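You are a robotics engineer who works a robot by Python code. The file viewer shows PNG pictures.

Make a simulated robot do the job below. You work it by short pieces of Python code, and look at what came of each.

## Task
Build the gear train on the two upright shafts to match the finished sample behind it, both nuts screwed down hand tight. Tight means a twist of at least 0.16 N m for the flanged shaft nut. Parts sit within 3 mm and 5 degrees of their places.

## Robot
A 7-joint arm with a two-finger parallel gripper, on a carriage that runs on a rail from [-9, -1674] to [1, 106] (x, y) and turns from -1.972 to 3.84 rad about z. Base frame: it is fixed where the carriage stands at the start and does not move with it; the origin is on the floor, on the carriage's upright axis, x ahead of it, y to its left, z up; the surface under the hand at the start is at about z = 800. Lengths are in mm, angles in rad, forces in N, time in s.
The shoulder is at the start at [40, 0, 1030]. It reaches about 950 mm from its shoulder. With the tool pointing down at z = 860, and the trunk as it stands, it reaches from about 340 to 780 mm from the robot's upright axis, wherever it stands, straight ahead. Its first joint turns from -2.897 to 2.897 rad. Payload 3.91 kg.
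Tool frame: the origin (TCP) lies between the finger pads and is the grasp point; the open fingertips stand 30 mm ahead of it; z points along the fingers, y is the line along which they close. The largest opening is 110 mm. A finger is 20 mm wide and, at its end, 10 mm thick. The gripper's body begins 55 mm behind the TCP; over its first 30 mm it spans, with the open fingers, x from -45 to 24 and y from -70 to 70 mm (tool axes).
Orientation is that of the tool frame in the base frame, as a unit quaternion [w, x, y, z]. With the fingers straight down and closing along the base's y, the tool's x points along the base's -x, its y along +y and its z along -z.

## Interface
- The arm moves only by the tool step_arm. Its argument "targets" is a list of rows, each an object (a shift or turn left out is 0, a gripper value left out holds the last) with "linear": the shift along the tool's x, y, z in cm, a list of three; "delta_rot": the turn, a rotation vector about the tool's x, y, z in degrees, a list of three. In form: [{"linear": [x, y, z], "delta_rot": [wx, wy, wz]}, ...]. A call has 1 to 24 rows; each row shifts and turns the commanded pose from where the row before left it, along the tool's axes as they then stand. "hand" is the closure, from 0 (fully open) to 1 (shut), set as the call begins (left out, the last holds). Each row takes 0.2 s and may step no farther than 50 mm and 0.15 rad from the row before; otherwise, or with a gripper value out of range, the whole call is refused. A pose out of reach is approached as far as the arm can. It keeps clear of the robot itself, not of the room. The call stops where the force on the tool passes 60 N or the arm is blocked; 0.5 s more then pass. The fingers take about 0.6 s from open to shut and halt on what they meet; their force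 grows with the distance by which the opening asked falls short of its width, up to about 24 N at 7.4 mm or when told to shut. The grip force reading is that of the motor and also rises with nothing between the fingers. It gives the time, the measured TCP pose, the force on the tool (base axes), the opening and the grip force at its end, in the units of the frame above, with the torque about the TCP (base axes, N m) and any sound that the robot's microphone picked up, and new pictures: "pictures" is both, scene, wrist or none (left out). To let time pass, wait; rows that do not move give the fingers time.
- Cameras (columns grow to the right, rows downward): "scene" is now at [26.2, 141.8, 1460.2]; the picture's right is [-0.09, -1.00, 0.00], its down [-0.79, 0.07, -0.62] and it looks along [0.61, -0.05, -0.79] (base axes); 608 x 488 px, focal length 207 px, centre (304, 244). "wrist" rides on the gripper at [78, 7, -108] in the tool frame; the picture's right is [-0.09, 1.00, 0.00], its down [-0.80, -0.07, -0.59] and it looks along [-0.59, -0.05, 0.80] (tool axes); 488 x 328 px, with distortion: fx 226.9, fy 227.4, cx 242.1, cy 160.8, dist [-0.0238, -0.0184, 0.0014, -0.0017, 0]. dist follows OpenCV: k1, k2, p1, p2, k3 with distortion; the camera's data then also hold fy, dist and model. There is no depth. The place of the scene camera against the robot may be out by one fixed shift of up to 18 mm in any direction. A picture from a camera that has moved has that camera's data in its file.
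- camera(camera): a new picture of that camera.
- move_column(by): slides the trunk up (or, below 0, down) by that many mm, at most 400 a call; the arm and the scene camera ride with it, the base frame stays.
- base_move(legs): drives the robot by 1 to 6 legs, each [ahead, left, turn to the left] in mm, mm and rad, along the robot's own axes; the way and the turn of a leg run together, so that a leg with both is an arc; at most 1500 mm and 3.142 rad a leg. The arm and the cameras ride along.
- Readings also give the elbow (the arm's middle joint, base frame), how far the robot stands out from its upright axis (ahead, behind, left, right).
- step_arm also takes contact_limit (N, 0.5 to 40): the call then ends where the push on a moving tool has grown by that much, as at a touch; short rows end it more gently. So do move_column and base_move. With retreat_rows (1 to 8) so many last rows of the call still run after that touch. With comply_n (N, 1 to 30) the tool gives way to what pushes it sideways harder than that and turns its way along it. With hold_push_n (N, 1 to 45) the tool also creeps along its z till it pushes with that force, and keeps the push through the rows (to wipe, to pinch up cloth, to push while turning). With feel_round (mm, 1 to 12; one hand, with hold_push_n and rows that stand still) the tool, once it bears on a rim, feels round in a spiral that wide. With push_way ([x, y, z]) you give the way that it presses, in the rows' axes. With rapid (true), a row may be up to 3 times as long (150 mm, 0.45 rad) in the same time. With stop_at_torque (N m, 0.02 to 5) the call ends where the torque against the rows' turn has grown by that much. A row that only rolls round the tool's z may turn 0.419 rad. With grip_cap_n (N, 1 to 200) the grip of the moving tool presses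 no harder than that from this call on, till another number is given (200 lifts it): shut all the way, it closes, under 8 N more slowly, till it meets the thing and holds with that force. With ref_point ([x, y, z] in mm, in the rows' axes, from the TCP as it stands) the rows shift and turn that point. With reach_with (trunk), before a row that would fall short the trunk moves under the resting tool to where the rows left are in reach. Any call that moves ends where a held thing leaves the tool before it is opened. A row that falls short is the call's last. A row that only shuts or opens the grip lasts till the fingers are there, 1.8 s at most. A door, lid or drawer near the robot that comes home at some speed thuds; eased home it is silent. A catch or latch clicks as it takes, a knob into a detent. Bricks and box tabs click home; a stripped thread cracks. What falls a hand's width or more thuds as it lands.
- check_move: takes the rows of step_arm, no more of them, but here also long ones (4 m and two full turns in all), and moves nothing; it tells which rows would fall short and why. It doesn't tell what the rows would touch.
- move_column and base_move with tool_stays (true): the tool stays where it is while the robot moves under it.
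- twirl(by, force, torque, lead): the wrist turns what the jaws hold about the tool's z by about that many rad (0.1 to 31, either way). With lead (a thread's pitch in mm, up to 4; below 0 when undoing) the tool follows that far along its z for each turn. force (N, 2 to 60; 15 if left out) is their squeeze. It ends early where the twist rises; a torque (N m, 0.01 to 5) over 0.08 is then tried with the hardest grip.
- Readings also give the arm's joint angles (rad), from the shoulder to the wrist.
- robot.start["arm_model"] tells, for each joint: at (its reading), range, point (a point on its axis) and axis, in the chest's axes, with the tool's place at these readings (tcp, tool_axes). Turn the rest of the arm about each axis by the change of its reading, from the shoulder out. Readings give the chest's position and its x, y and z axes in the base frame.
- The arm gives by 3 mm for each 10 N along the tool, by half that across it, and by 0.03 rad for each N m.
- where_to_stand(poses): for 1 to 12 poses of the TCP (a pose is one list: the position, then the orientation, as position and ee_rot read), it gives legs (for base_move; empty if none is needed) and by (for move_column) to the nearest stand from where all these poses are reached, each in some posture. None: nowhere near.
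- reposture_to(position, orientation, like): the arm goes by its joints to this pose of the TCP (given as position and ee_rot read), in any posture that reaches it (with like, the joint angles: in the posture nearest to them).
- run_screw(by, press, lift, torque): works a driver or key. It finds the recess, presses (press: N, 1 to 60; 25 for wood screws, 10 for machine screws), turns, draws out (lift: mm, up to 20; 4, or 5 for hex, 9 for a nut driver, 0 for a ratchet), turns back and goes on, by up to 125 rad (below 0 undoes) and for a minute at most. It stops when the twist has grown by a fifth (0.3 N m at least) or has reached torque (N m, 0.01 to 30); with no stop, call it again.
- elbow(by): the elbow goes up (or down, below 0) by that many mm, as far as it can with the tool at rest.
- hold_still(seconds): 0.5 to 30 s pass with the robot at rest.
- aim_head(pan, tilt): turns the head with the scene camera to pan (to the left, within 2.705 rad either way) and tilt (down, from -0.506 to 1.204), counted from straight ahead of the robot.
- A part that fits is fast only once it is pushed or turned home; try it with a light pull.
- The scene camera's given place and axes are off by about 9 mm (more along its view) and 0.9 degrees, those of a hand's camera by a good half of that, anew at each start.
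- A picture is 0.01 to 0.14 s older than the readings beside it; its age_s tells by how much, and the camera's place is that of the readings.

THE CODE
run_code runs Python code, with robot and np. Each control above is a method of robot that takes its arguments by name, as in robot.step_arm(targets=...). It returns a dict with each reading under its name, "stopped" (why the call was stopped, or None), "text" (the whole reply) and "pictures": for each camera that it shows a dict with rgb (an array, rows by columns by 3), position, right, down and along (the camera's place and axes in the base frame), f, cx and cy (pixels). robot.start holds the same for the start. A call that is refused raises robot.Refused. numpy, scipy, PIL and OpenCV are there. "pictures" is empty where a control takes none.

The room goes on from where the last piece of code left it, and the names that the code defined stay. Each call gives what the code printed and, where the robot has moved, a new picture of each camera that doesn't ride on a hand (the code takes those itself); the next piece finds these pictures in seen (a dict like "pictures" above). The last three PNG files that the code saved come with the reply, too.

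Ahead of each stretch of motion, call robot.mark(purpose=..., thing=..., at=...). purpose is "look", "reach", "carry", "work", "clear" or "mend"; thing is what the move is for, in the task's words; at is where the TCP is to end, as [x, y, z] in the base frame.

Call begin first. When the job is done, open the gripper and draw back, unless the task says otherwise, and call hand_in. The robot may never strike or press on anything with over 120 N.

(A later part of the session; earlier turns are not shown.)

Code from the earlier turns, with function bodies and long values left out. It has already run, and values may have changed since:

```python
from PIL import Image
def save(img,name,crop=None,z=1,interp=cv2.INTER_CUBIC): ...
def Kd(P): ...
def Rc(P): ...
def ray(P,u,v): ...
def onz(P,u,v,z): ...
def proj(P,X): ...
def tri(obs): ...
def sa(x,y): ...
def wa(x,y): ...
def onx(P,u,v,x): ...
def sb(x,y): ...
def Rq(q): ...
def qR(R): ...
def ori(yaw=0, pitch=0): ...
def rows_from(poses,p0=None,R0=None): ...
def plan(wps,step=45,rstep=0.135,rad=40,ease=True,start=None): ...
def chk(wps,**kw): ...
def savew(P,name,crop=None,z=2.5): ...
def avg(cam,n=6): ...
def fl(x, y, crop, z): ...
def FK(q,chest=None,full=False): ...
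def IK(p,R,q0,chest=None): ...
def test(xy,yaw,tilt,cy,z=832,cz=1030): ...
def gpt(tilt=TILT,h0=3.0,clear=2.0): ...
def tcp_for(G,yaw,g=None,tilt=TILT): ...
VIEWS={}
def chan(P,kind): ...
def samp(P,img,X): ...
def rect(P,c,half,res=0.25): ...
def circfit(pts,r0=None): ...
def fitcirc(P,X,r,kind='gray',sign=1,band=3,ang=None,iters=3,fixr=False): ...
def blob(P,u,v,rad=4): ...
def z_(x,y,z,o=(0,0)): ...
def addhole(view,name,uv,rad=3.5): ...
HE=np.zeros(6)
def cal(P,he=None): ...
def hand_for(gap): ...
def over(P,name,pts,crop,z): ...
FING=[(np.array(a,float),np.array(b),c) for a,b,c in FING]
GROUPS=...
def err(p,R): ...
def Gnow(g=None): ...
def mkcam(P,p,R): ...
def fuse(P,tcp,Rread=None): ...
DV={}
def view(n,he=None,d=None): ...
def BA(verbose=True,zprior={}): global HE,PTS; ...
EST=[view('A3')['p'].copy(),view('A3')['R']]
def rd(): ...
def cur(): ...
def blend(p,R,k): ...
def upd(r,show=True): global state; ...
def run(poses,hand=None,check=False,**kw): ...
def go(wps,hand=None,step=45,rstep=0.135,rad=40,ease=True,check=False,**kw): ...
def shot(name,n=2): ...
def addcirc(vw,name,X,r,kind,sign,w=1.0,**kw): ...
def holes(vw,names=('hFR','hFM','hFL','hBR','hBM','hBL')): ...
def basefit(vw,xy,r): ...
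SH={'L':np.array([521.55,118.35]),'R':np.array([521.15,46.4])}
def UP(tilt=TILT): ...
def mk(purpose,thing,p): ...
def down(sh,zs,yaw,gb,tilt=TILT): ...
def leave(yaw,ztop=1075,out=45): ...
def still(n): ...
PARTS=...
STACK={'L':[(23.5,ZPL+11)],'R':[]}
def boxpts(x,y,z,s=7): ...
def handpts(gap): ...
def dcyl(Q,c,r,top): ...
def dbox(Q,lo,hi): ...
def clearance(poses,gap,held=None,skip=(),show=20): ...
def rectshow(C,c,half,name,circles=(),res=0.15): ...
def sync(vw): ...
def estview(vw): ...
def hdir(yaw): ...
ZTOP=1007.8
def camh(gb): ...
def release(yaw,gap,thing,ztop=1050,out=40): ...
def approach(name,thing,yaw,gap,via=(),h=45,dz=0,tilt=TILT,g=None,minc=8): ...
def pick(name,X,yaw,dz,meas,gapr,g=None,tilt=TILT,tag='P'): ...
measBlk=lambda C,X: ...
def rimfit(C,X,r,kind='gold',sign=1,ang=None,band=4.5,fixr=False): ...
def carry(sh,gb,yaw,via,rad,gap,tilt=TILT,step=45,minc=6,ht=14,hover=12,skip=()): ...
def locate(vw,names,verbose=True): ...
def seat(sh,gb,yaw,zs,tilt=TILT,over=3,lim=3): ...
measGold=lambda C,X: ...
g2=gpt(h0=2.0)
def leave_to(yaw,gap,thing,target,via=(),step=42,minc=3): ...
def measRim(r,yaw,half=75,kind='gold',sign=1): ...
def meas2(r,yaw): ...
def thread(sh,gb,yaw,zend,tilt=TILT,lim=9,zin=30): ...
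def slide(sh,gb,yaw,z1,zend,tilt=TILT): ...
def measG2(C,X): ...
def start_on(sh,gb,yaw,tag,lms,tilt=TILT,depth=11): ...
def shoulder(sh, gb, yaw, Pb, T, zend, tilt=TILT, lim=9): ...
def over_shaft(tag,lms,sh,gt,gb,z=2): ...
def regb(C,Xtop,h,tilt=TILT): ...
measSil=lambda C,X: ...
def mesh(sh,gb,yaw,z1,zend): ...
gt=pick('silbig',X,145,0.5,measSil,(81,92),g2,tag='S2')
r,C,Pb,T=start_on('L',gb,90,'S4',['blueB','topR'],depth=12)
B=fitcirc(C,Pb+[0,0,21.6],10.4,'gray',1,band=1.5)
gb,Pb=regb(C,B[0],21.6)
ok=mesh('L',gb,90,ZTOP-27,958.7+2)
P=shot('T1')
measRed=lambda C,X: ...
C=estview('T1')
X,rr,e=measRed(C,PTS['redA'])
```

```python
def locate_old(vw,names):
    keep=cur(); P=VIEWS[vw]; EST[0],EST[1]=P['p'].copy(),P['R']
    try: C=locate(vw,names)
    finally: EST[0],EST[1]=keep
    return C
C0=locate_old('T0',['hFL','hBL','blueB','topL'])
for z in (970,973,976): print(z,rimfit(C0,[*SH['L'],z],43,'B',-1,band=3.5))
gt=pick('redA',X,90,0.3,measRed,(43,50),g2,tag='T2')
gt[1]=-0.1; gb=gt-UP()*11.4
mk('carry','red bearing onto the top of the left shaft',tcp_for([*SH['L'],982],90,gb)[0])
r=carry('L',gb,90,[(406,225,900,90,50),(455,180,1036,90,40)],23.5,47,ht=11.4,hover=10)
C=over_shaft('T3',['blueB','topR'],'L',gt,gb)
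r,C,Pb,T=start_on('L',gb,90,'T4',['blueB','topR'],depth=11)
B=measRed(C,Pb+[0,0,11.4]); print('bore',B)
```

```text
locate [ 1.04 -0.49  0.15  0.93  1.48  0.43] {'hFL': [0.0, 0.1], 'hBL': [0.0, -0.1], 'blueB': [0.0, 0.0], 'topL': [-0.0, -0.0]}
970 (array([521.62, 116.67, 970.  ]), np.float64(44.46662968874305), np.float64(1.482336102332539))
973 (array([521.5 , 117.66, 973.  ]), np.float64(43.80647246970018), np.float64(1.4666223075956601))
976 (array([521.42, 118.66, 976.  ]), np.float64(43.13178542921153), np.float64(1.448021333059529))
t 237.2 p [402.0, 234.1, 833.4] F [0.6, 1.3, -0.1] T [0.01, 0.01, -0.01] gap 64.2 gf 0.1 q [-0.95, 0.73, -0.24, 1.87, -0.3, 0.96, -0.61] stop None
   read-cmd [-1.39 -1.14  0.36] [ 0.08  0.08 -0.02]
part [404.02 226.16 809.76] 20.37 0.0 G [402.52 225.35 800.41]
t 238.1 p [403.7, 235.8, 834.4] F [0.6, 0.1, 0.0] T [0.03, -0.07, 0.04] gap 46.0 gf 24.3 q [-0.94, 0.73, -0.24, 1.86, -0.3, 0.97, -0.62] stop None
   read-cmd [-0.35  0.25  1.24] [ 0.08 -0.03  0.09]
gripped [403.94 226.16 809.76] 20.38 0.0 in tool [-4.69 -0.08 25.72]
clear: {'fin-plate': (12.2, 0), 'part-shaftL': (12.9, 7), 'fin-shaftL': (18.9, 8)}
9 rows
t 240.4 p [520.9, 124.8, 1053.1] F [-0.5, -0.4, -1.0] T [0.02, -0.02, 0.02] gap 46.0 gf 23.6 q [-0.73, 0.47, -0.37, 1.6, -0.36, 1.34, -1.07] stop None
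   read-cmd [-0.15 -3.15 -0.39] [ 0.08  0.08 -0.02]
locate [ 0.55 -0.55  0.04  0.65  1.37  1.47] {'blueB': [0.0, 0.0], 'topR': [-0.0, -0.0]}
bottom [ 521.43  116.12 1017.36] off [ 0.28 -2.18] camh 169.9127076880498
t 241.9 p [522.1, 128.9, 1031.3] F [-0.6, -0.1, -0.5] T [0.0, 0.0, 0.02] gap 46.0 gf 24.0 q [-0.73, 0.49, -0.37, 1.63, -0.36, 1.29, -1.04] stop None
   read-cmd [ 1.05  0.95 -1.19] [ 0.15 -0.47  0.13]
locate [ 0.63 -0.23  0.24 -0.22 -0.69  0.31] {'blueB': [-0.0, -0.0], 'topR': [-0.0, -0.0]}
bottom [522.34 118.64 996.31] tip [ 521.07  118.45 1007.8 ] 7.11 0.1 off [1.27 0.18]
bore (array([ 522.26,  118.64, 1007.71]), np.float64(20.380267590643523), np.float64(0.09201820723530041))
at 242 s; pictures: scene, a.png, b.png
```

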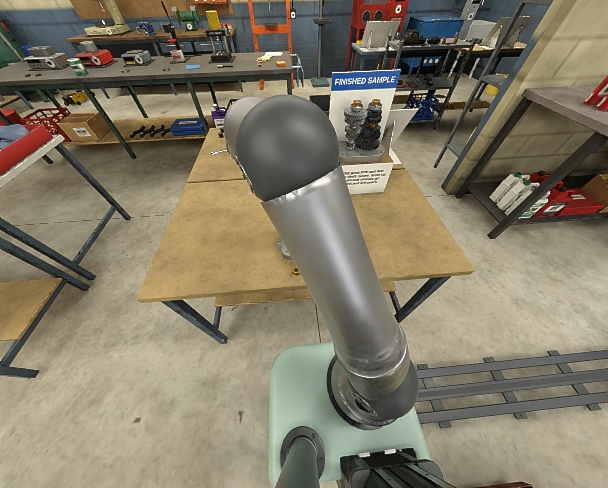

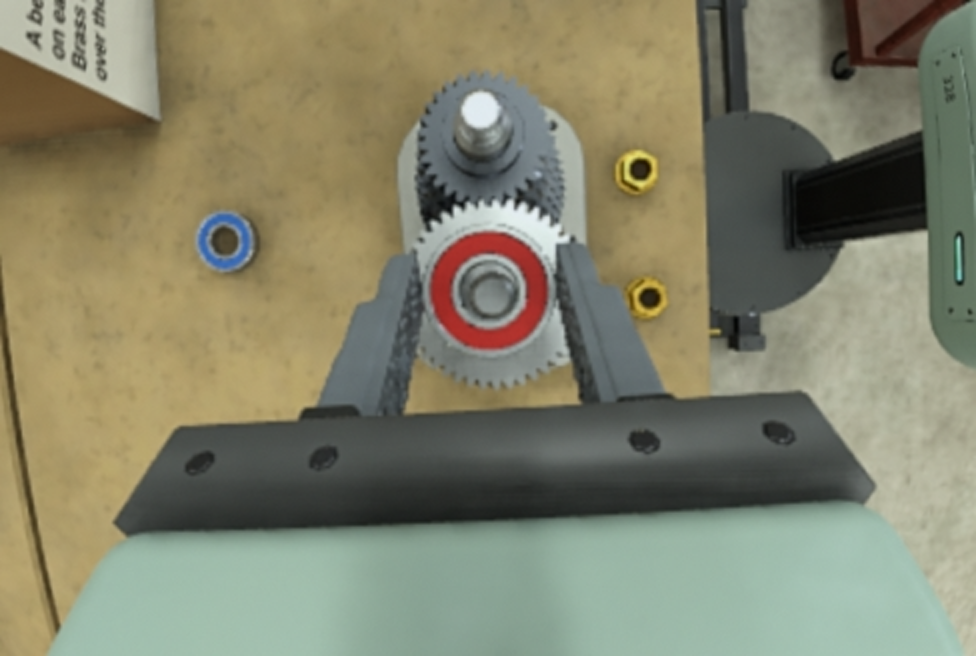

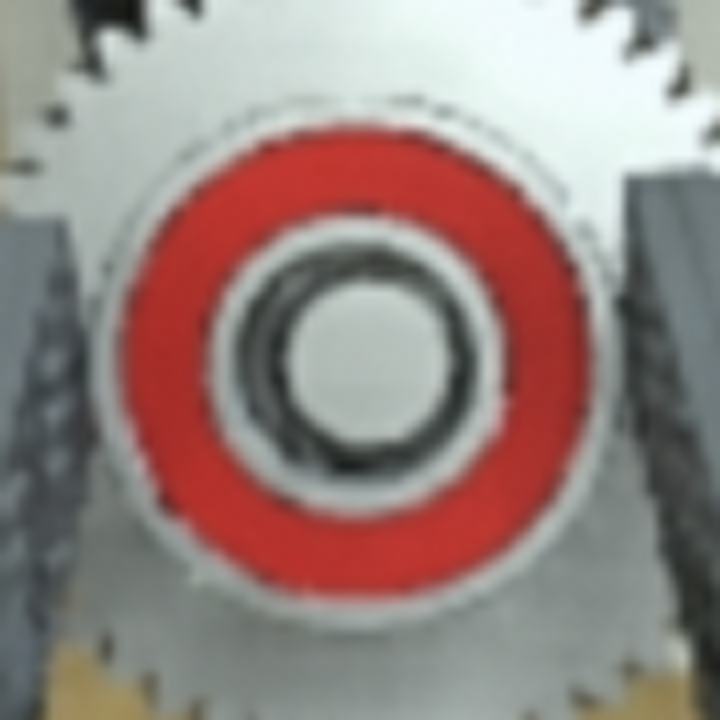

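```python
def shoulder_top(sh,gb,yaw,Pb,T,zend):
    EST[0][:2]+=SH[sh]-T[:2]; z0=Pb[2]
    n=int(np.ceil((z0-1-zend)/3)); zs=[z0-1]+list(np.linspace(z0-1,zend,n+1)[1:])
    r=run(down(sh,zs,yaw,gb),contact_limit=8); print('bottom',rd()[0]+rd()[1].apply(gb)); return not r['stopped']
gb,Pb=regb(C,B[0],11.4)
ok=shoulder_top('L',gb,90,Pb,T,982.5); assert ok
STACK['L']+=[(23.5,992)]
PARTS['blueB'][:2]=PTS['blueB'][:2]
r=release(90,68,'red bearing on top of the left shaft',ztop=1060,out=25)
P=shot('U0'); save(P,'b.png',None,2)
r=approach('blueB','second blue bearing',120,68,via=[(np.array([690,100,1030.]),ori(112,-32),80)],h=45)
P=shot('U1'); save(P,'a.png',None,2)
measBlue=lambda C,X: fitcirc(C,X,22.9,'blue',-1,band=3)
C=estview('U1'); X,rr,e=measBlue(C,PTS['blueB']); print(X,rr,e)
```

```text
t 243.4 p [520.7, 127.2, 1018.2] F [0.7, -1.0, -1.0] T [0.03, 0.03, -0.03] gap 46.0 gf 23.4 q [-0.72, 0.5, -0.36, 1.64, -0.36, 1.26, -1.04] stop None
   read-cmd [-0.37 -0.75  0.01] [0.05 0.1  0.06]
bottom [520.72 117.59 982.5 ]
clear: {}
t 244.9 p [520.9, 152.7, 1060.2] F [-0.4, -0.6, -0.7] T [0.01, 0.02, 0.04] gap 68.1 gf 0.1 q [-0.74, 0.49, -0.35, 1.54, -0.35, 1.39, -1.04] stop None
   read-cmd [-0.06 -0.02  0.2 ] [0.04 0.07 0.04]
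clear: {'fin-shaftL': (13.6, 1)}
9 rows
t 247.1 p [745.1, 67.3, 877.4] F [-0.5, -0.1, -0.1] T [0.02, -0.02, 0.0] gap 68.1 gf 0.1 q [-0.37, 1.02, -0.25, 1.09, -0.42, 0.93, -1.6] stop None
   read-cmd [ 0.52 -1.84 -0.34] [-0.17 -0.03 -0.51]
[749.64  61.03 809.74] 22.8791367676143 0.09719818871581509
at 247 s; pictures: scene, b.png, a.png
```

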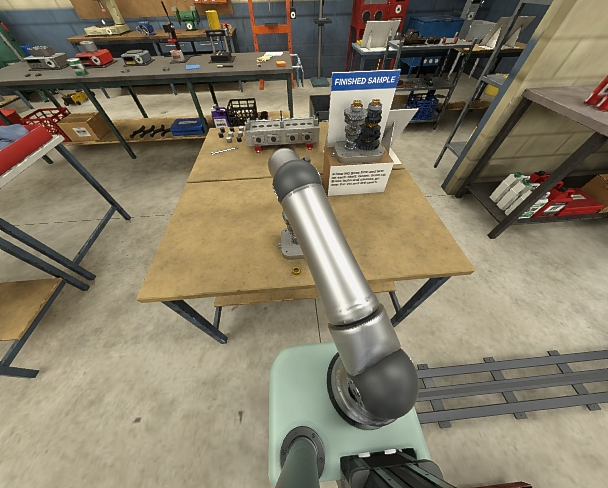

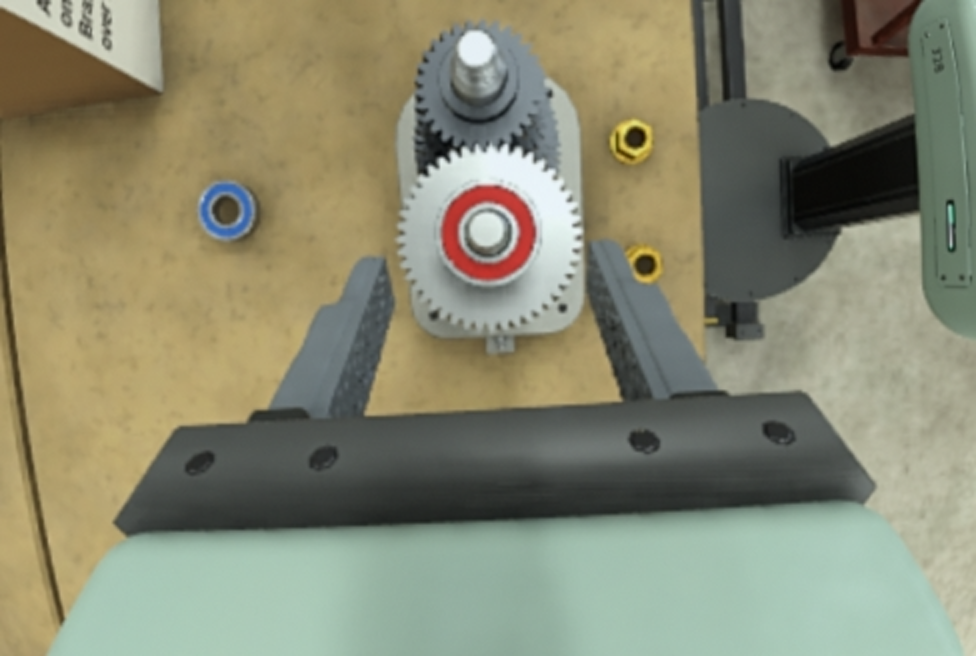

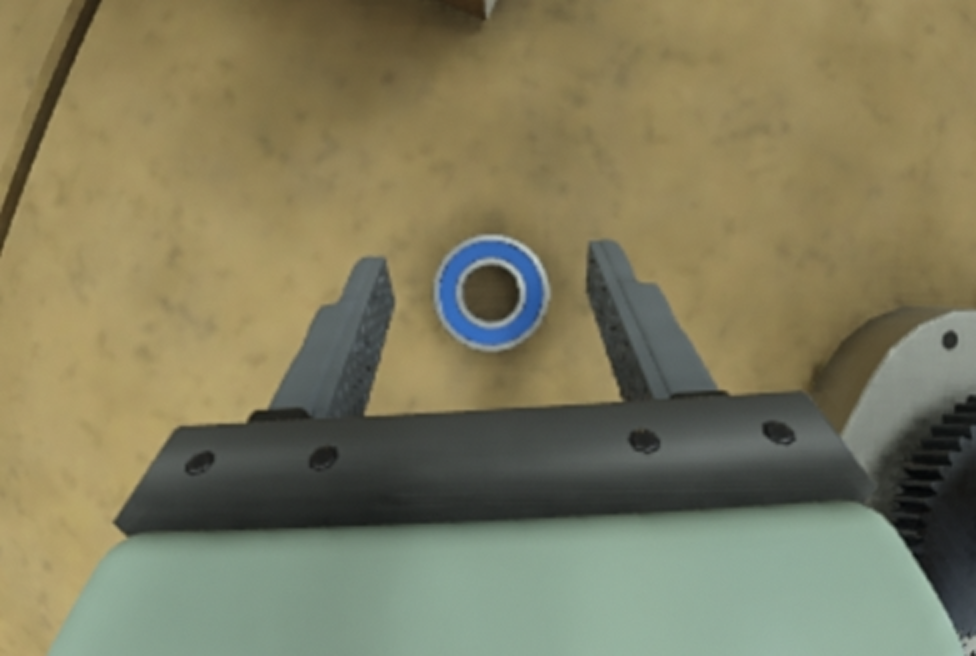

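```python
C0=locate_old('U0',['hFL','topL','topR','blueB'])
for z in (989,992,995): print('red top',z,measRed(C0,[*SH['L'],z]))
gt=pick('blueB',X,120,0.3,measBlue,(48,54),g2,tag='U2')
gt[1]=-0.1; gb=gt-UP()*11.4
mk('carry','blue bearing onto the top of the right shaft',tcp_for([*SH['R'],982],90,gb)[0])
r=carry('R',gb,90,[(744,60,895,118,50),(610,50,1040,100,40)],26,52,ht=11.4,hover=10)
C=over_shaft('U3',['topR'],'R',gt,gb)
r,C,Pb,T=start_on('R',gb,90,'U4',['topR'],depth=11)
B=measBlue(C,Pb+[0,0,11.4]); print('bore',B)
```

```text
locate [ 0.63  0.56  0.41  1.6  -0.16  0.09] {'hFL': [-0.0, 0.1], 'topL': [0.0, 0.0], 'topR': [-0.0, -0.0], 'blueB': [0.0, -0.0]}
red top 989 (array([521.18, 117.51, 989.  ]), np.float64(20.77197407697562), np.float64(0.0075059997271935686))
red top 992 (array([521.11, 117.86, 992.  ]), np.float64(20.467755962937396), np.float64(0.006817197367603001))
red top 995 (array([521.04, 118.21, 995.  ]), np.float64(20.167651692633466), np.float64(0.003441737155988278))
t 248.3 p [744.9, 70.8, 834.6] F [0.3, -0.3, 1.0] T [-0.01, 0.01, 0.03] gap 68.1 gf 0.0 q [-0.37, 1.09, -0.25, 1.1, -0.43, 0.87, -1.56] stop None
   read-cmd [-0.03  1.62  1.56] [-0.21 -0.06  0.02]
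part [750.04  60.56 809.74] 22.82 0.09 G [749.35  61.97 801.16]
t 249.3 p [745.9, 69.2, 833.3] F [1.2, 0.2, 1.5] T [0.0, 0.0, 0.0] gap 51.5 gf 24.1 q [-0.37, 1.09, -0.25, 1.09, -0.43, 0.87, -1.56] stop None
   read-cmd [ 0.57  0.42 -0.58] [-0.08 -0.06  0.  ]
gripped [750.36  60.35 809.74] 22.8 0.09 in tool [-4.44 -0.13 25.49]
clear: {'part-shaftR': (13.4, 9), 'fin-shaftR': (17.7, 9)}
10 rows
t 251.8 p [521.8, 56.7, 1053.8] F [0.4, 0.4, -1.5] T [0.03, 0.01, 0.0] gap 51.5 gf 24.0 q [-0.62, 0.4, -0.37, 1.7, -0.41, 1.25, -1.14] stop None
   read-cmd [1.25 0.26 0.63] [0.31 0.04 0.16]
locate [ 0.69 -0.5   0.01 -0.17 -0.23  0.05] {'topR': [-0.0, -0.0]}
bottom [ 521.81   46.59 1018.22] off [ 1.16 -0.11] camh 169.59102792561325
t 253.1 p [519.1, 54.6, 1030.6] F [-0.4, 1.0, -1.7] T [0.03, 0.03, 0.01] gap 51.5 gf 23.6 q [-0.61, 0.42, -0.37, 1.74, -0.42, 1.2, -1.12] stop None
   read-cmd [-1.45 -1.84 -1.57] [0.15 0.04 0.16]
locate [-0.15 -0.2  -0.01 -0.04  0.03 -0.01] {'topR': [0.0, -0.0]}
bottom [519.64  45.5  996.13] tip [ 520.6    46.49 1007.8 ] 7.1 0.1 off [-0.95 -1.  ]
bore (array([ 519.62,   45.58, 1007.53]), np.float64(22.76218506992817), np.float64(0.0973334167910771))
at 253 s; pictures: scene, a.png, b.png
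```

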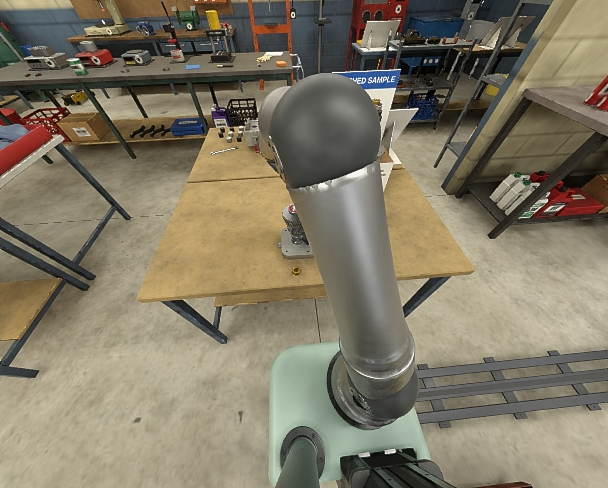

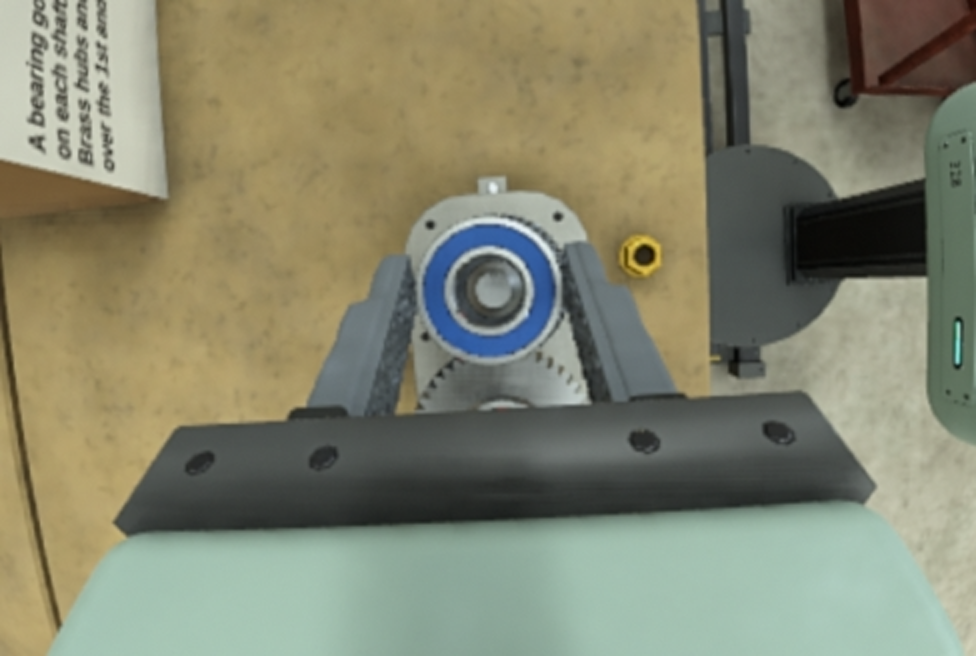

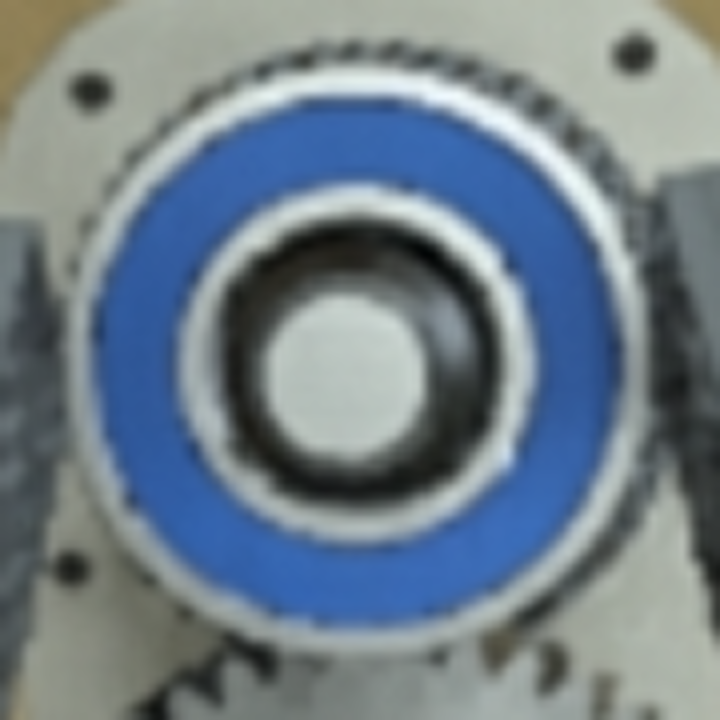

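```python
gb,Pb=regb(C,B[0],11.4)
ok=shoulder_top('R',gb,90,Pb,T,983); assert ok
STACK['R']+=[(26,993)]
locate_old('T1',['hFL','hBL','redA']); locate_old('H1',['hFR','hBR','goldA'])
from PIL import ImageDraw
tiles=[]
for n,vs in (('nutA',['T1','K5','B2','C5']),('nutB',['H1','E1','B2','K5'])):
    row=[]
    for v in vs:
        Cv=view(v); row.append(rect(Cv,np.array([*PARTS[n][:2],818.]),26,0.16))
    tiles.append(np.hstack(row))
Image.fromarray(np.vstack(tiles)).save('a.png'); print(PARTS)
```

```text
t 254.7 p [520.6, 55.9, 1018.5] F [-0.1, 0.7, -0.8] T [0.07, 0.02, -0.02] gap 50.9 gf 23.4 q [-0.64, 0.44, -0.4, 1.75, -0.41, 1.16, -1.11] stop None
   read-cmd [ 0.02 -0.44  0.13] [-0.18 -0.18 -0.03]
bottom [520.77  46.15 983.16]
locate [ 0.78  0.51 -0.25  0.27 -0.96 -1.23] {'hFL': [0.0, 0.1], 'hBL': [-0.0, -0.0], 'redA': [-0.0, -0.0]}
locate [ 0.9  -0.04  0.05 -0.26  0.53  1.68] {'hFR': [0.0, -0.1], 'hBR': [-0.0, 0.0], 'goldA': [0.0, 0.1]}
{'nutA': [np.float64(394.4843520938946), np.float64(131.52070904459902), 17, 16], 'nutB': [397, 27, 17, 16]}
at 255 s; pictures: scene, a.png
```

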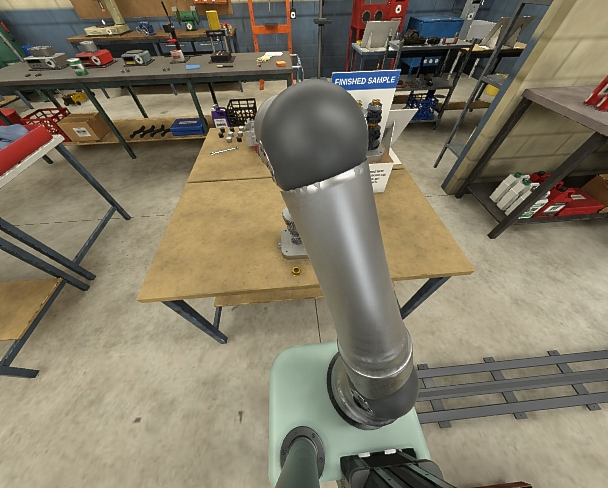

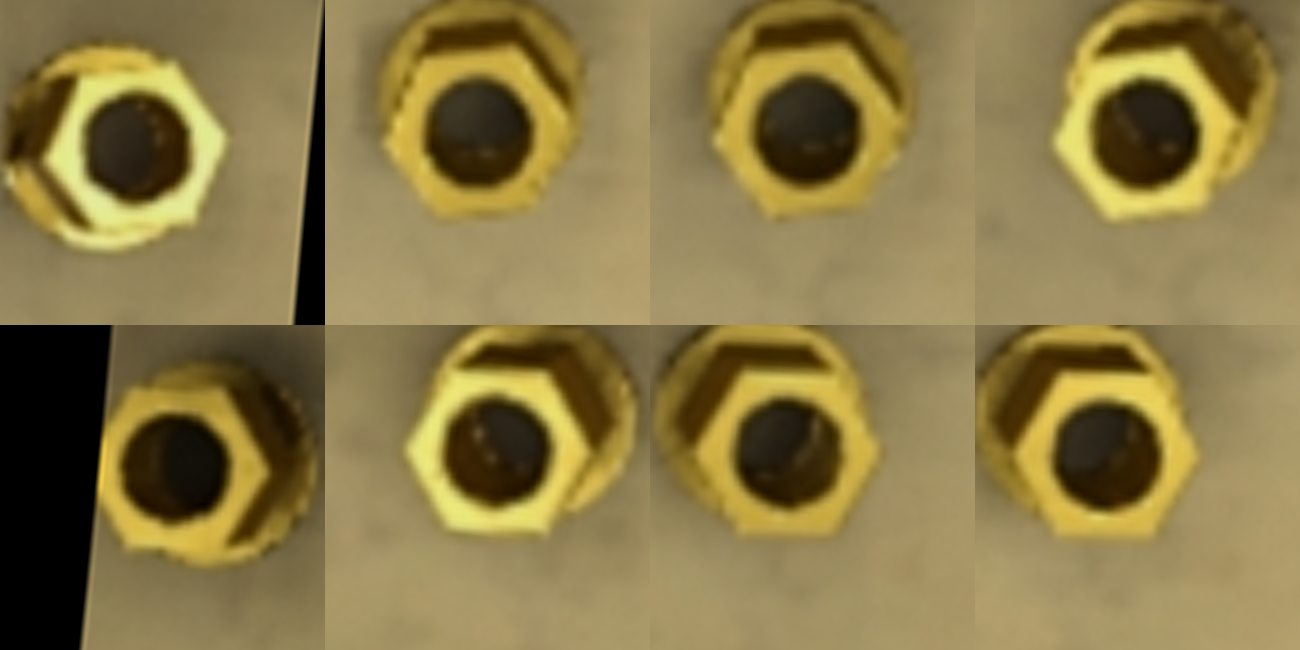

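```python
def hexfit(C,X,a0,af=13.1):
    img=chan(C,'R'); X=np.array(X,float)
    def score(p):
        t=np.linspace(-5,5,9); s=0
        for k in range(6):
            a=np.radians(p[2]+60*k); n=np.array([np.cos(a),np.sin(a),0]); e=np.array([-n[1],n[0],0]); c=np.array([p[0],p[1],X[2]])
            s+=(samp(C,img,c+n*(p[3]-.7)+t[:,None]*e)-samp(C,img,c+n*(p[3]+.7)+t[:,None]*e)).clip(-20,80).mean()
        return -s
    from scipy.optimize import minimize
    s=minimize(score,[X[0],X[1],a0,af],method='Nelder-Mead',options={'xatol':.02,'fatol':.05,'initial_simplex':np.array([X[0],X[1],a0,af])+np.vstack([np.zeros(4),np.diag([.7,.7,3,.4])])}); return s.x
for n,vs,X0,a0 in (('nutA',['T1','U0','K3','C4','E3'],[398,134,815],5),('nutB',['H1','E1','U0','K3','B1','M3'],[400,30,815],-1)):
    ob=[]
    for v in vs:
        Cv=view(v); X,rr,e=fitcirc(Cv,X0,8.6,'R',1,band=3); ob.append((Cv,*proj(Cv,X)[0])); print(n,v,X,round(rr,2),round(e,2))
    X,res=tri(ob); print(n,X,res,hexfit(view(vs[0]),X,a0),hexfit(view(vs[1]),X,a0)); PTS[n]=X; PARTS[n][:2]=X[:2]
gN=np.array([0,0,35.5])
p,R=cur(); pre=tcp_for([*PARTS['nutB'][:2],800+45],29,gN,0)
w=[(p+[0,0,14],R,8),(p+[-5,8,62],ori(85,-28),30),(np.array([420,35,1075.]),ori(45,-6))]
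poses=still(2)+plan(w); b=clearance(poses,68); print(len(poses)); assert min(v[0] for v in b.values())>4
mk('clear','blue bearing on top of the right shaft',w[-1][0])
r=run(poses,hand=hand_for(68),check=True)
P=shot('V0'); save(P,'b.png',None,2); estview('V0')
mk('reach','flanged shaft nut',tcp_for([*PARTS['nutB'][:2],800],29,gN,0)[0])
poses=plan([(np.array([398,30,1030.]),ori(29,0),40),pre]); b=clearance(poses,68); assert min(v[0] for v in b.values())>8
r=run(poses,hand=hand_for(48),check=True)
P=shot('V1'); save(P,'a.png',None,2); C=estview('V1')
```

```text
nutA T1 [396.83 134.2  815.  ] 9.0 0.19
nutA U0 [397.82 132.51 815.  ] 8.62 0.11
nutA K3 [397.16 132.55 815.  ] 8.55 0.2
nutA C4 [397.69 132.02 815.  ] 8.78 0.2
nutA E3 [397.71 132.12 815.  ] 8.52 0.11
nutA [396.68 132.67 812.1 ] [array([ 0.1, -0.2]), array([0.1, 0.1]), array([-0.2,  0. ]), array([-0.,  0.]), array([-0. ,  0.1])] [396.42 132.78   6.82  13.04] [396.88 132.94   7.93  13.09]
nutB H1 [399.76  26.57 815.  ] 9.0 0.1
nutB E1 [401.18  26.95 815.  ] 8.95 0.11
nutB U0 [400.98  29.6  815.  ] 8.82 0.2
nutB K3 [400.22  29.08 815.  ] 8.77 0.2
nutB B1 [400.77  29.14 815.  ] 8.71 0.2
nutB M3 [400.77  28.9  815.  ] 8.77 0.29
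nutB [399.66  28.39 811.83] [array([ 0.2, -0.1]), array([0.1, 0.1]), array([ 0.2, -0.2]), array([-0.2,  0. ]), array([0.1, 0. ]), array([0.1, 0.1])] [399.26  28.24  -2.93  13.16] [399.73  28.57   0.88  13.19]
clear: {'fin-stackR': (8.0, 1)}
11
t 257.5 p [419.1, 34.0, 1074.2] F [0.5, -0.1, -0.1] T [-0.01, -0.01, 0.03] gap 68.0 gf 0.0 q [-0.57, 0.06, -0.46, 1.98, -0.04, 1.18, -0.65] stop None
   read-cmd [-0.9 -1.  -0.8] [-0.22 -0.39 -0.27]
clear: {}
t 259.3 p [400.2, 28.5, 880.5] F [0.8, 0.5, -0.4] T [0.01, -0.01, -0.01] gap 48.1 gf 0.1 q [-0.48, 0.34, -0.44, 2.32, 0.28, 0.54, -0.69] stop None
   read-cmd [0.54 0.11 0.  ] [-0.09  0.33  0.07]
at 259 s; pictures: scene, b.png, a.png
```

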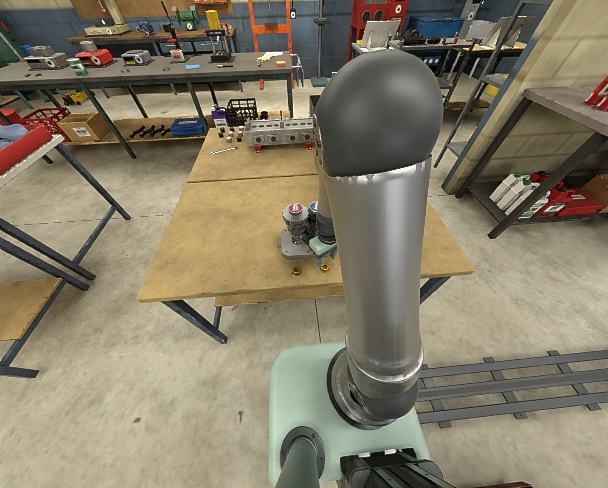

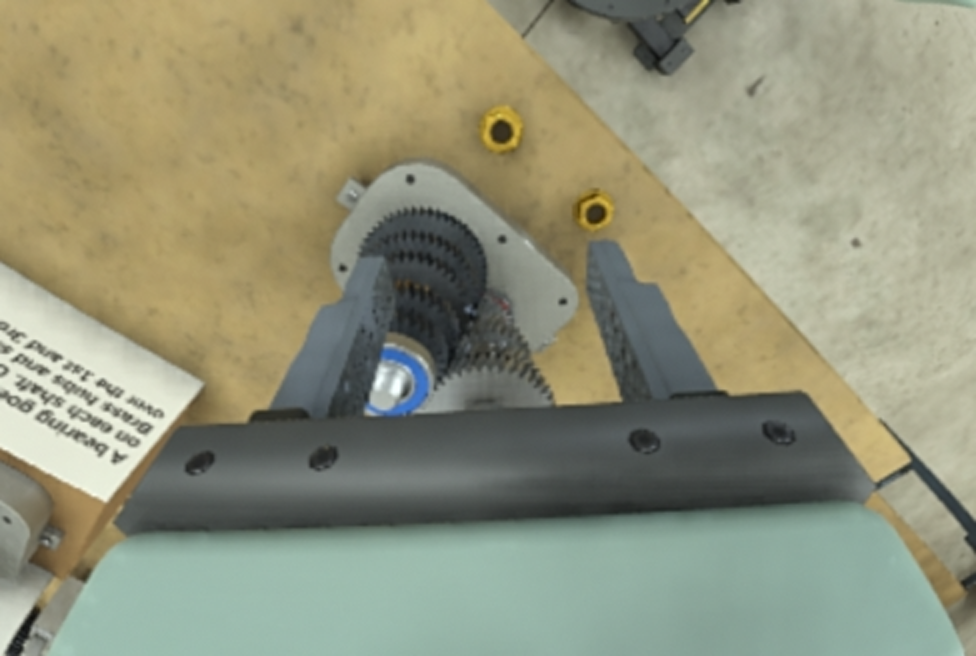

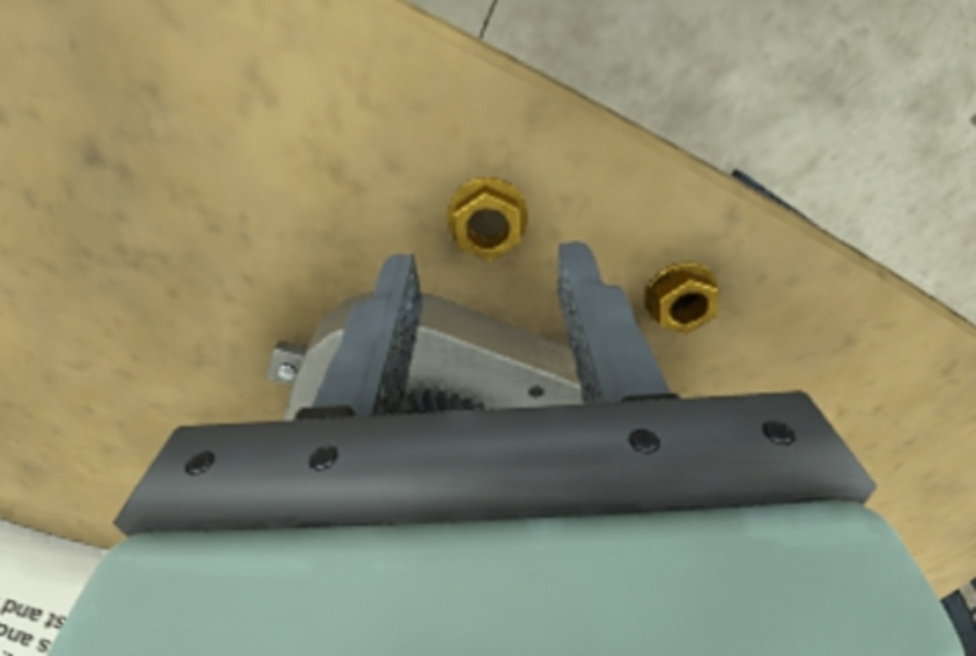

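```python
HE_old=HE.copy(); PTS_old={k:np.array(v) for k,v in PTS.items()}; DV_old=dict(DV)
holes('V0',('hFR','hFM','hFL','hBR')); holes('V1',('hFM',))
for v in ('V0','V1','B1'):
    for n in ('nutA','nutB'): addcirc(v,n,PTS[n],8.7,'R',1,band=2.5,w=.7)
addcirc('C4','nutA',PTS['nutA'],8.7,'R',1,band=2.5,w=.7)
for v,ns,hs in (('T1',['nutA'],('hFL','hBL')),('H1',['nutB'],('hFR','hBR')),('E1',['nutB'],('hFR','hBR'))):
    holes(v,hs); [addcirc(v,n,PTS[n],8.7,'R',1,band=2.5,w=.7) for n in ns]
GROUPS.append(['nutA','nutB'])
FING0=FING; FING=[(a,b,c*0.4) for a,b,c in FING0]
BA(False); print({k:PTS[k] for k in ('topL','topR','hBR','nutA','nutB','redA','blk3')},DV['V0'],DV['V1'])
```

```text
V0 hFR [0.61 0.62]
V0 hFM [0.16 0.28]
V0 hFL [0.41 0.32]
V0 hBR [0.45 0.46]
V0 nutA [396.57 133.29 812.1 ] 8.84 0.19
V0 nutB [399.78  29.62 811.83] 8.79 0.19
V1 nutA [397.3  132.84 812.1 ] 8.92 0.12
V1 nutB [400.27  28.87 811.83] 9.07 0.1
B1 nutA [396.72 132.47 812.1 ] 8.94 0.11
B1 nutB [399.78  28.37 811.83] 8.79 0.2
C4 nutA [396.68 132.69 812.1 ] 8.85 0.2
T1 hFL [-0.01 -0.07]
T1 hBL [0.01 0.05]
T1 nutA [396.81 132.84 812.1 ] 9.13 0.19
H1 hFR [-0.02  0.06]
H1 hBR [ 0.04 -0.  ]
H1 nutB [399.5   28.33 811.83] 9.15 0.1
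E1 hFR [ 0.04 -0.02]
E1 hBR [-0.06  0.01]
E1 nutB [399.55  28.54 811.83] 9.09 0.11
HE [-1.69 -1.5  -4.16  0.8   6.52 -5.75] sd [0.28 0.32 0.99 1.06 0.81 1.42] rms 0.07026254538458776
finger res [[0.9, -0.7], [1.5, -0.4], [-1.6, -0.0], [-1.7, 0.2]]
{'topL': array([ 520.73,  118.45, 1010.56]), 'topR': array([ 520.28,   46.63, 1010.48]), 'hBR': array([570.14,  -5.54, 831.1 ]), 'nutA': array([396.1 , 132.58, 814.23]), 'nutB': array([399.2 ,  28.49, 814.17]), 'redA': array([403.61, 226.35, 812.1 ]), 'blk3': array([ 703.95, -239.12,  822.45])} [ 0.07 -0.28  0.11 -0.44 -0.03 -0.57] [ 0.02  0.05 -0.02 -0.11 -0.02  0.21]
at 259 s; pictures: none, as the robot has not moved
```

```python
ZT=800.2; ZPL=831.1; ZTOP=1010.5; SH['L']=np.array([520.75,118.45]); SH['R']=np.array([520.3,46.65])
for s in 'LR': STACK[s]=[(r_,t_+2.5) for r_,t_ in STACK[s]]
C=sync('V1'); h=hexfit(C,PTS['nutB'],-1); print('hex',h)
rectshow(C,[*PTS['nutB'][:2],814.2],26,'b.png',(8.9,),0.08)
yawB=29.0
gN=np.array([0,0,35.0])
r=go([tcp_for([*PTS['nutB'][:2],ZT],yawB,gN,0)],step=18)
def nutmeas(C,X,a0):
    X1,rr,e=fitcirc(C,X,9.0,'R',1,band=2.5); h=hexfit(C,X1,a0); print('   bore',X1,round(rr,2),round(e,2),'hex',h); return X1,h
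shot('V2'); C=estview('V2'); X,h=nutmeas(C,PTS['nutB'],-1); print('tcp',C['p'],'in tool',C['R'].inv().apply(X-C['p']))
save(VIEWS['V2'],'a.png',(170,80,320,200),7)
```

```text
hex [398.7   28.36  -1.51  13.36]
t 260.3 p [399.5, 30.0, 836.0] F [0.1, 0.9, 0.4] T [0.0, -0.02, 0.01] gap 48.1 gf 0.0 q [-0.39, 0.45, -0.35, 2.33, 0.38, 0.41, -0.78] stop None
   read-cmd [0.3  1.51 0.8 ] [-0.09  0.33  0.07]
   bore [398.5   28.12 814.17] 9.07 0.1 hex [398.04  27.95  -0.4   13.3 ]
tcp [399.2   29.21 835.67] in tool [ 1.08 -0.64 21.5 ]
at 260 s; pictures: scene, b.png, a.png
```

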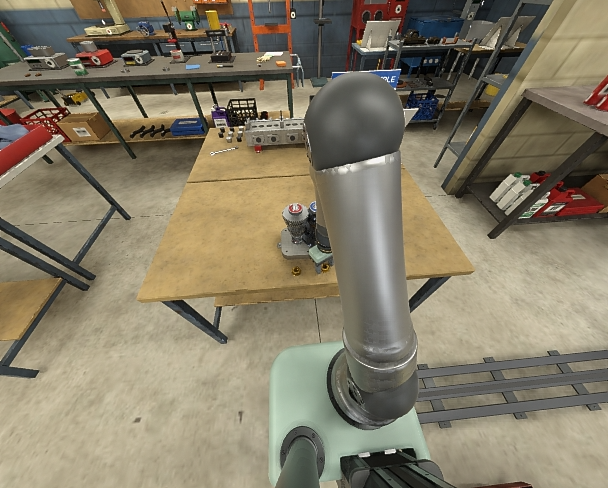

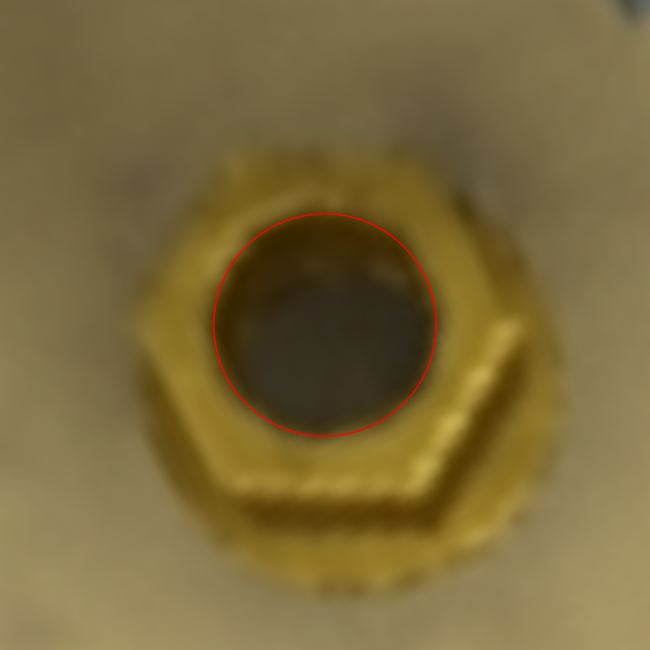

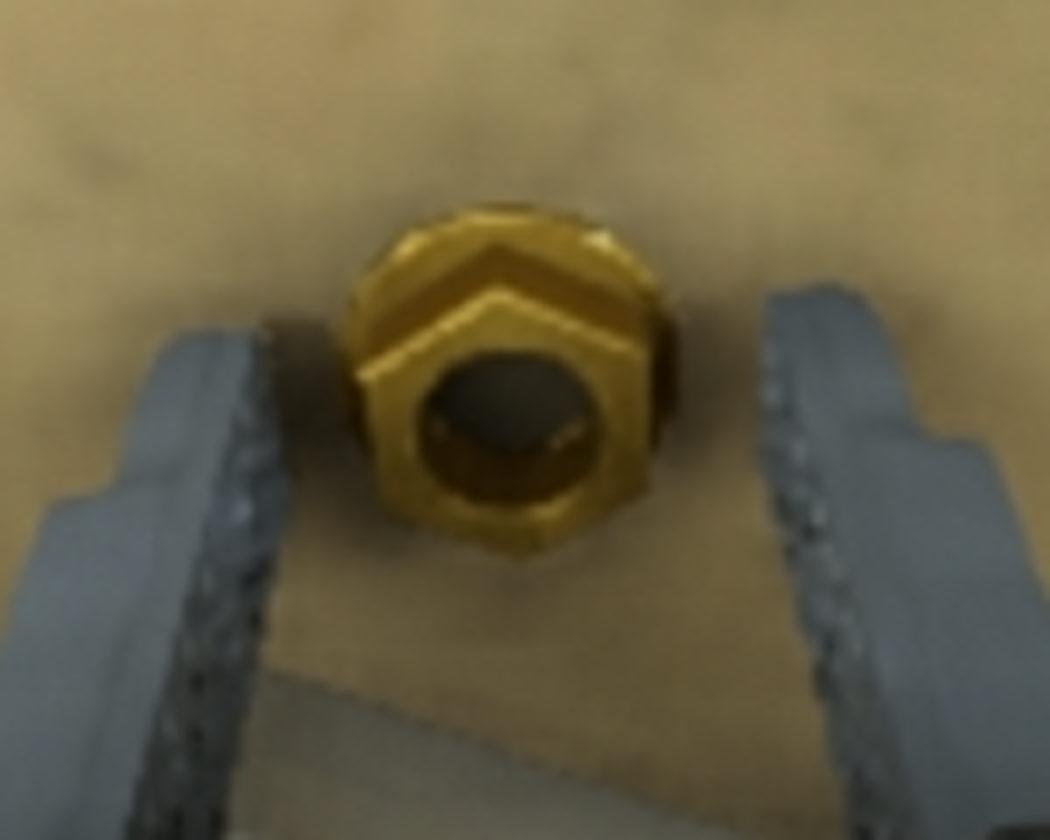

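```python
p,R=cur(); d=R.apply([1.1,-0.55,0]); d[2]=-0.3
r=run([(p+d,R)]*3,hand=1.0)
shot('V3'); C=estview('V3'); X,h=nutmeas(C,PTS['nutB'],-1); gt=C['R'].inv().apply(X-C['p']); print('tcp',C['p'],'in tool',gt)
save(VIEWS['V3'],'a.png',(170,80,320,200),7)
```

```text
t 261.0 p [398.9, 28.9, 835.7] F [-0.7, 1.7, 3.0] T [0.01, 0.02, 0.01] gap 26.4 gf 24.1 q [-0.39, 0.45, -0.35, 2.33, 0.38, 0.41, -0.78] stop None
  >> ['mean force: [-0.02, 0.97, 2.45]']
   read-cmd [0.39 0.7  0.33] [0.06 0.06 0.04]
   bore [397.99  28.43 814.17] 9.06 0.1 hex [396.66  27.66  -1.99  12.39]
tcp [398.82  28.58 835.61] in tool [ 0.73  0.22 21.44]
at 261 s; pictures: scene, a.png
```

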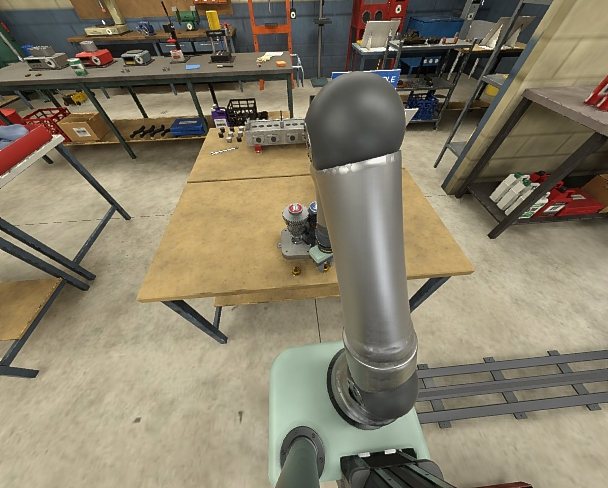

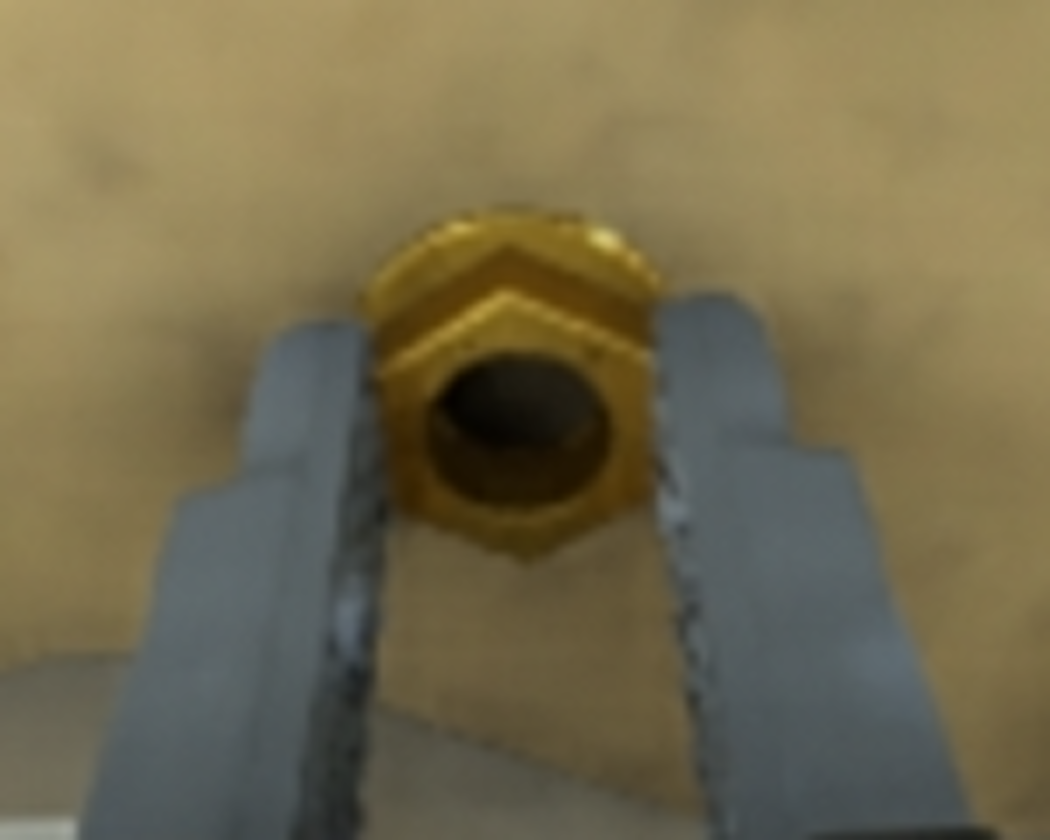

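```python
del PARTS['nutB']
gb=np.array([0.6,0.0,gt[2]+14]); yawN=148
mk('carry','flanged shaft nut onto the right shaft',tcp_for([*SH['R'],ZTOP],yawN,gb,0)[0])
r=carry('R',gb,yawN,[(397,28,930,30,30),(405,30,1045,62,60)],17.5,27,tilt=0,hover=8)
print(r['text'])
P=shot('V4'); save(P,'a.png',None,2.5)
```

```text
clear: {'part-shaftR': (8.9, 18), 'fin-shaftR': (13.5, 19)}
20 rows
t 265.5 p [519.2, 48.6, 1053.7] F [0.0, -0.8, -0.8] T [0.02, -0.03, 0.02] gap 26.4 gf 24.5 q [-0.39, 0.29, -0.35, 1.76, 0.11, 1.1, -2.58] stop None
   read-cmd [-0.59  1.63 -0.24] [ 0.09 -0.5   0.06]
t: 265.5
position: [519.2, 48.6, 1053.7]
ee_rot: [-0.002, 0.961, -0.275, 0.004]
wrist_force: [0.0, -0.8, -0.8]
wrist_torque: [0.02, -0.03, 0.02]
finger_gap: 26.4
grasp_force: 24.5
joint angles: [-0.386, 0.291, -0.349, 1.756, 0.113, 1.103, -2.583]
elbow: [179.3, 41.4, 1383.7]
joints allow a turn about the tool's z of: [6.283, -0.524]
trunk travel left (down, up): [-475.0, 115.0]
robot x, y, heading: [-2.7, 0.6, 0.0]
stands out: [606.0, 209.0, 316.0, 1885.0]
chest position: [0.7, -0.2, 1030.5]
chest axes: [[1.0, 0.0, 0.0003], [0.0, 1.0, 0.0001], [-0.0003, -0.0001, 1.0]]
head pan, tilt: [-0.087, 0.908]
at 265 s; pictures: scene, a.png
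```

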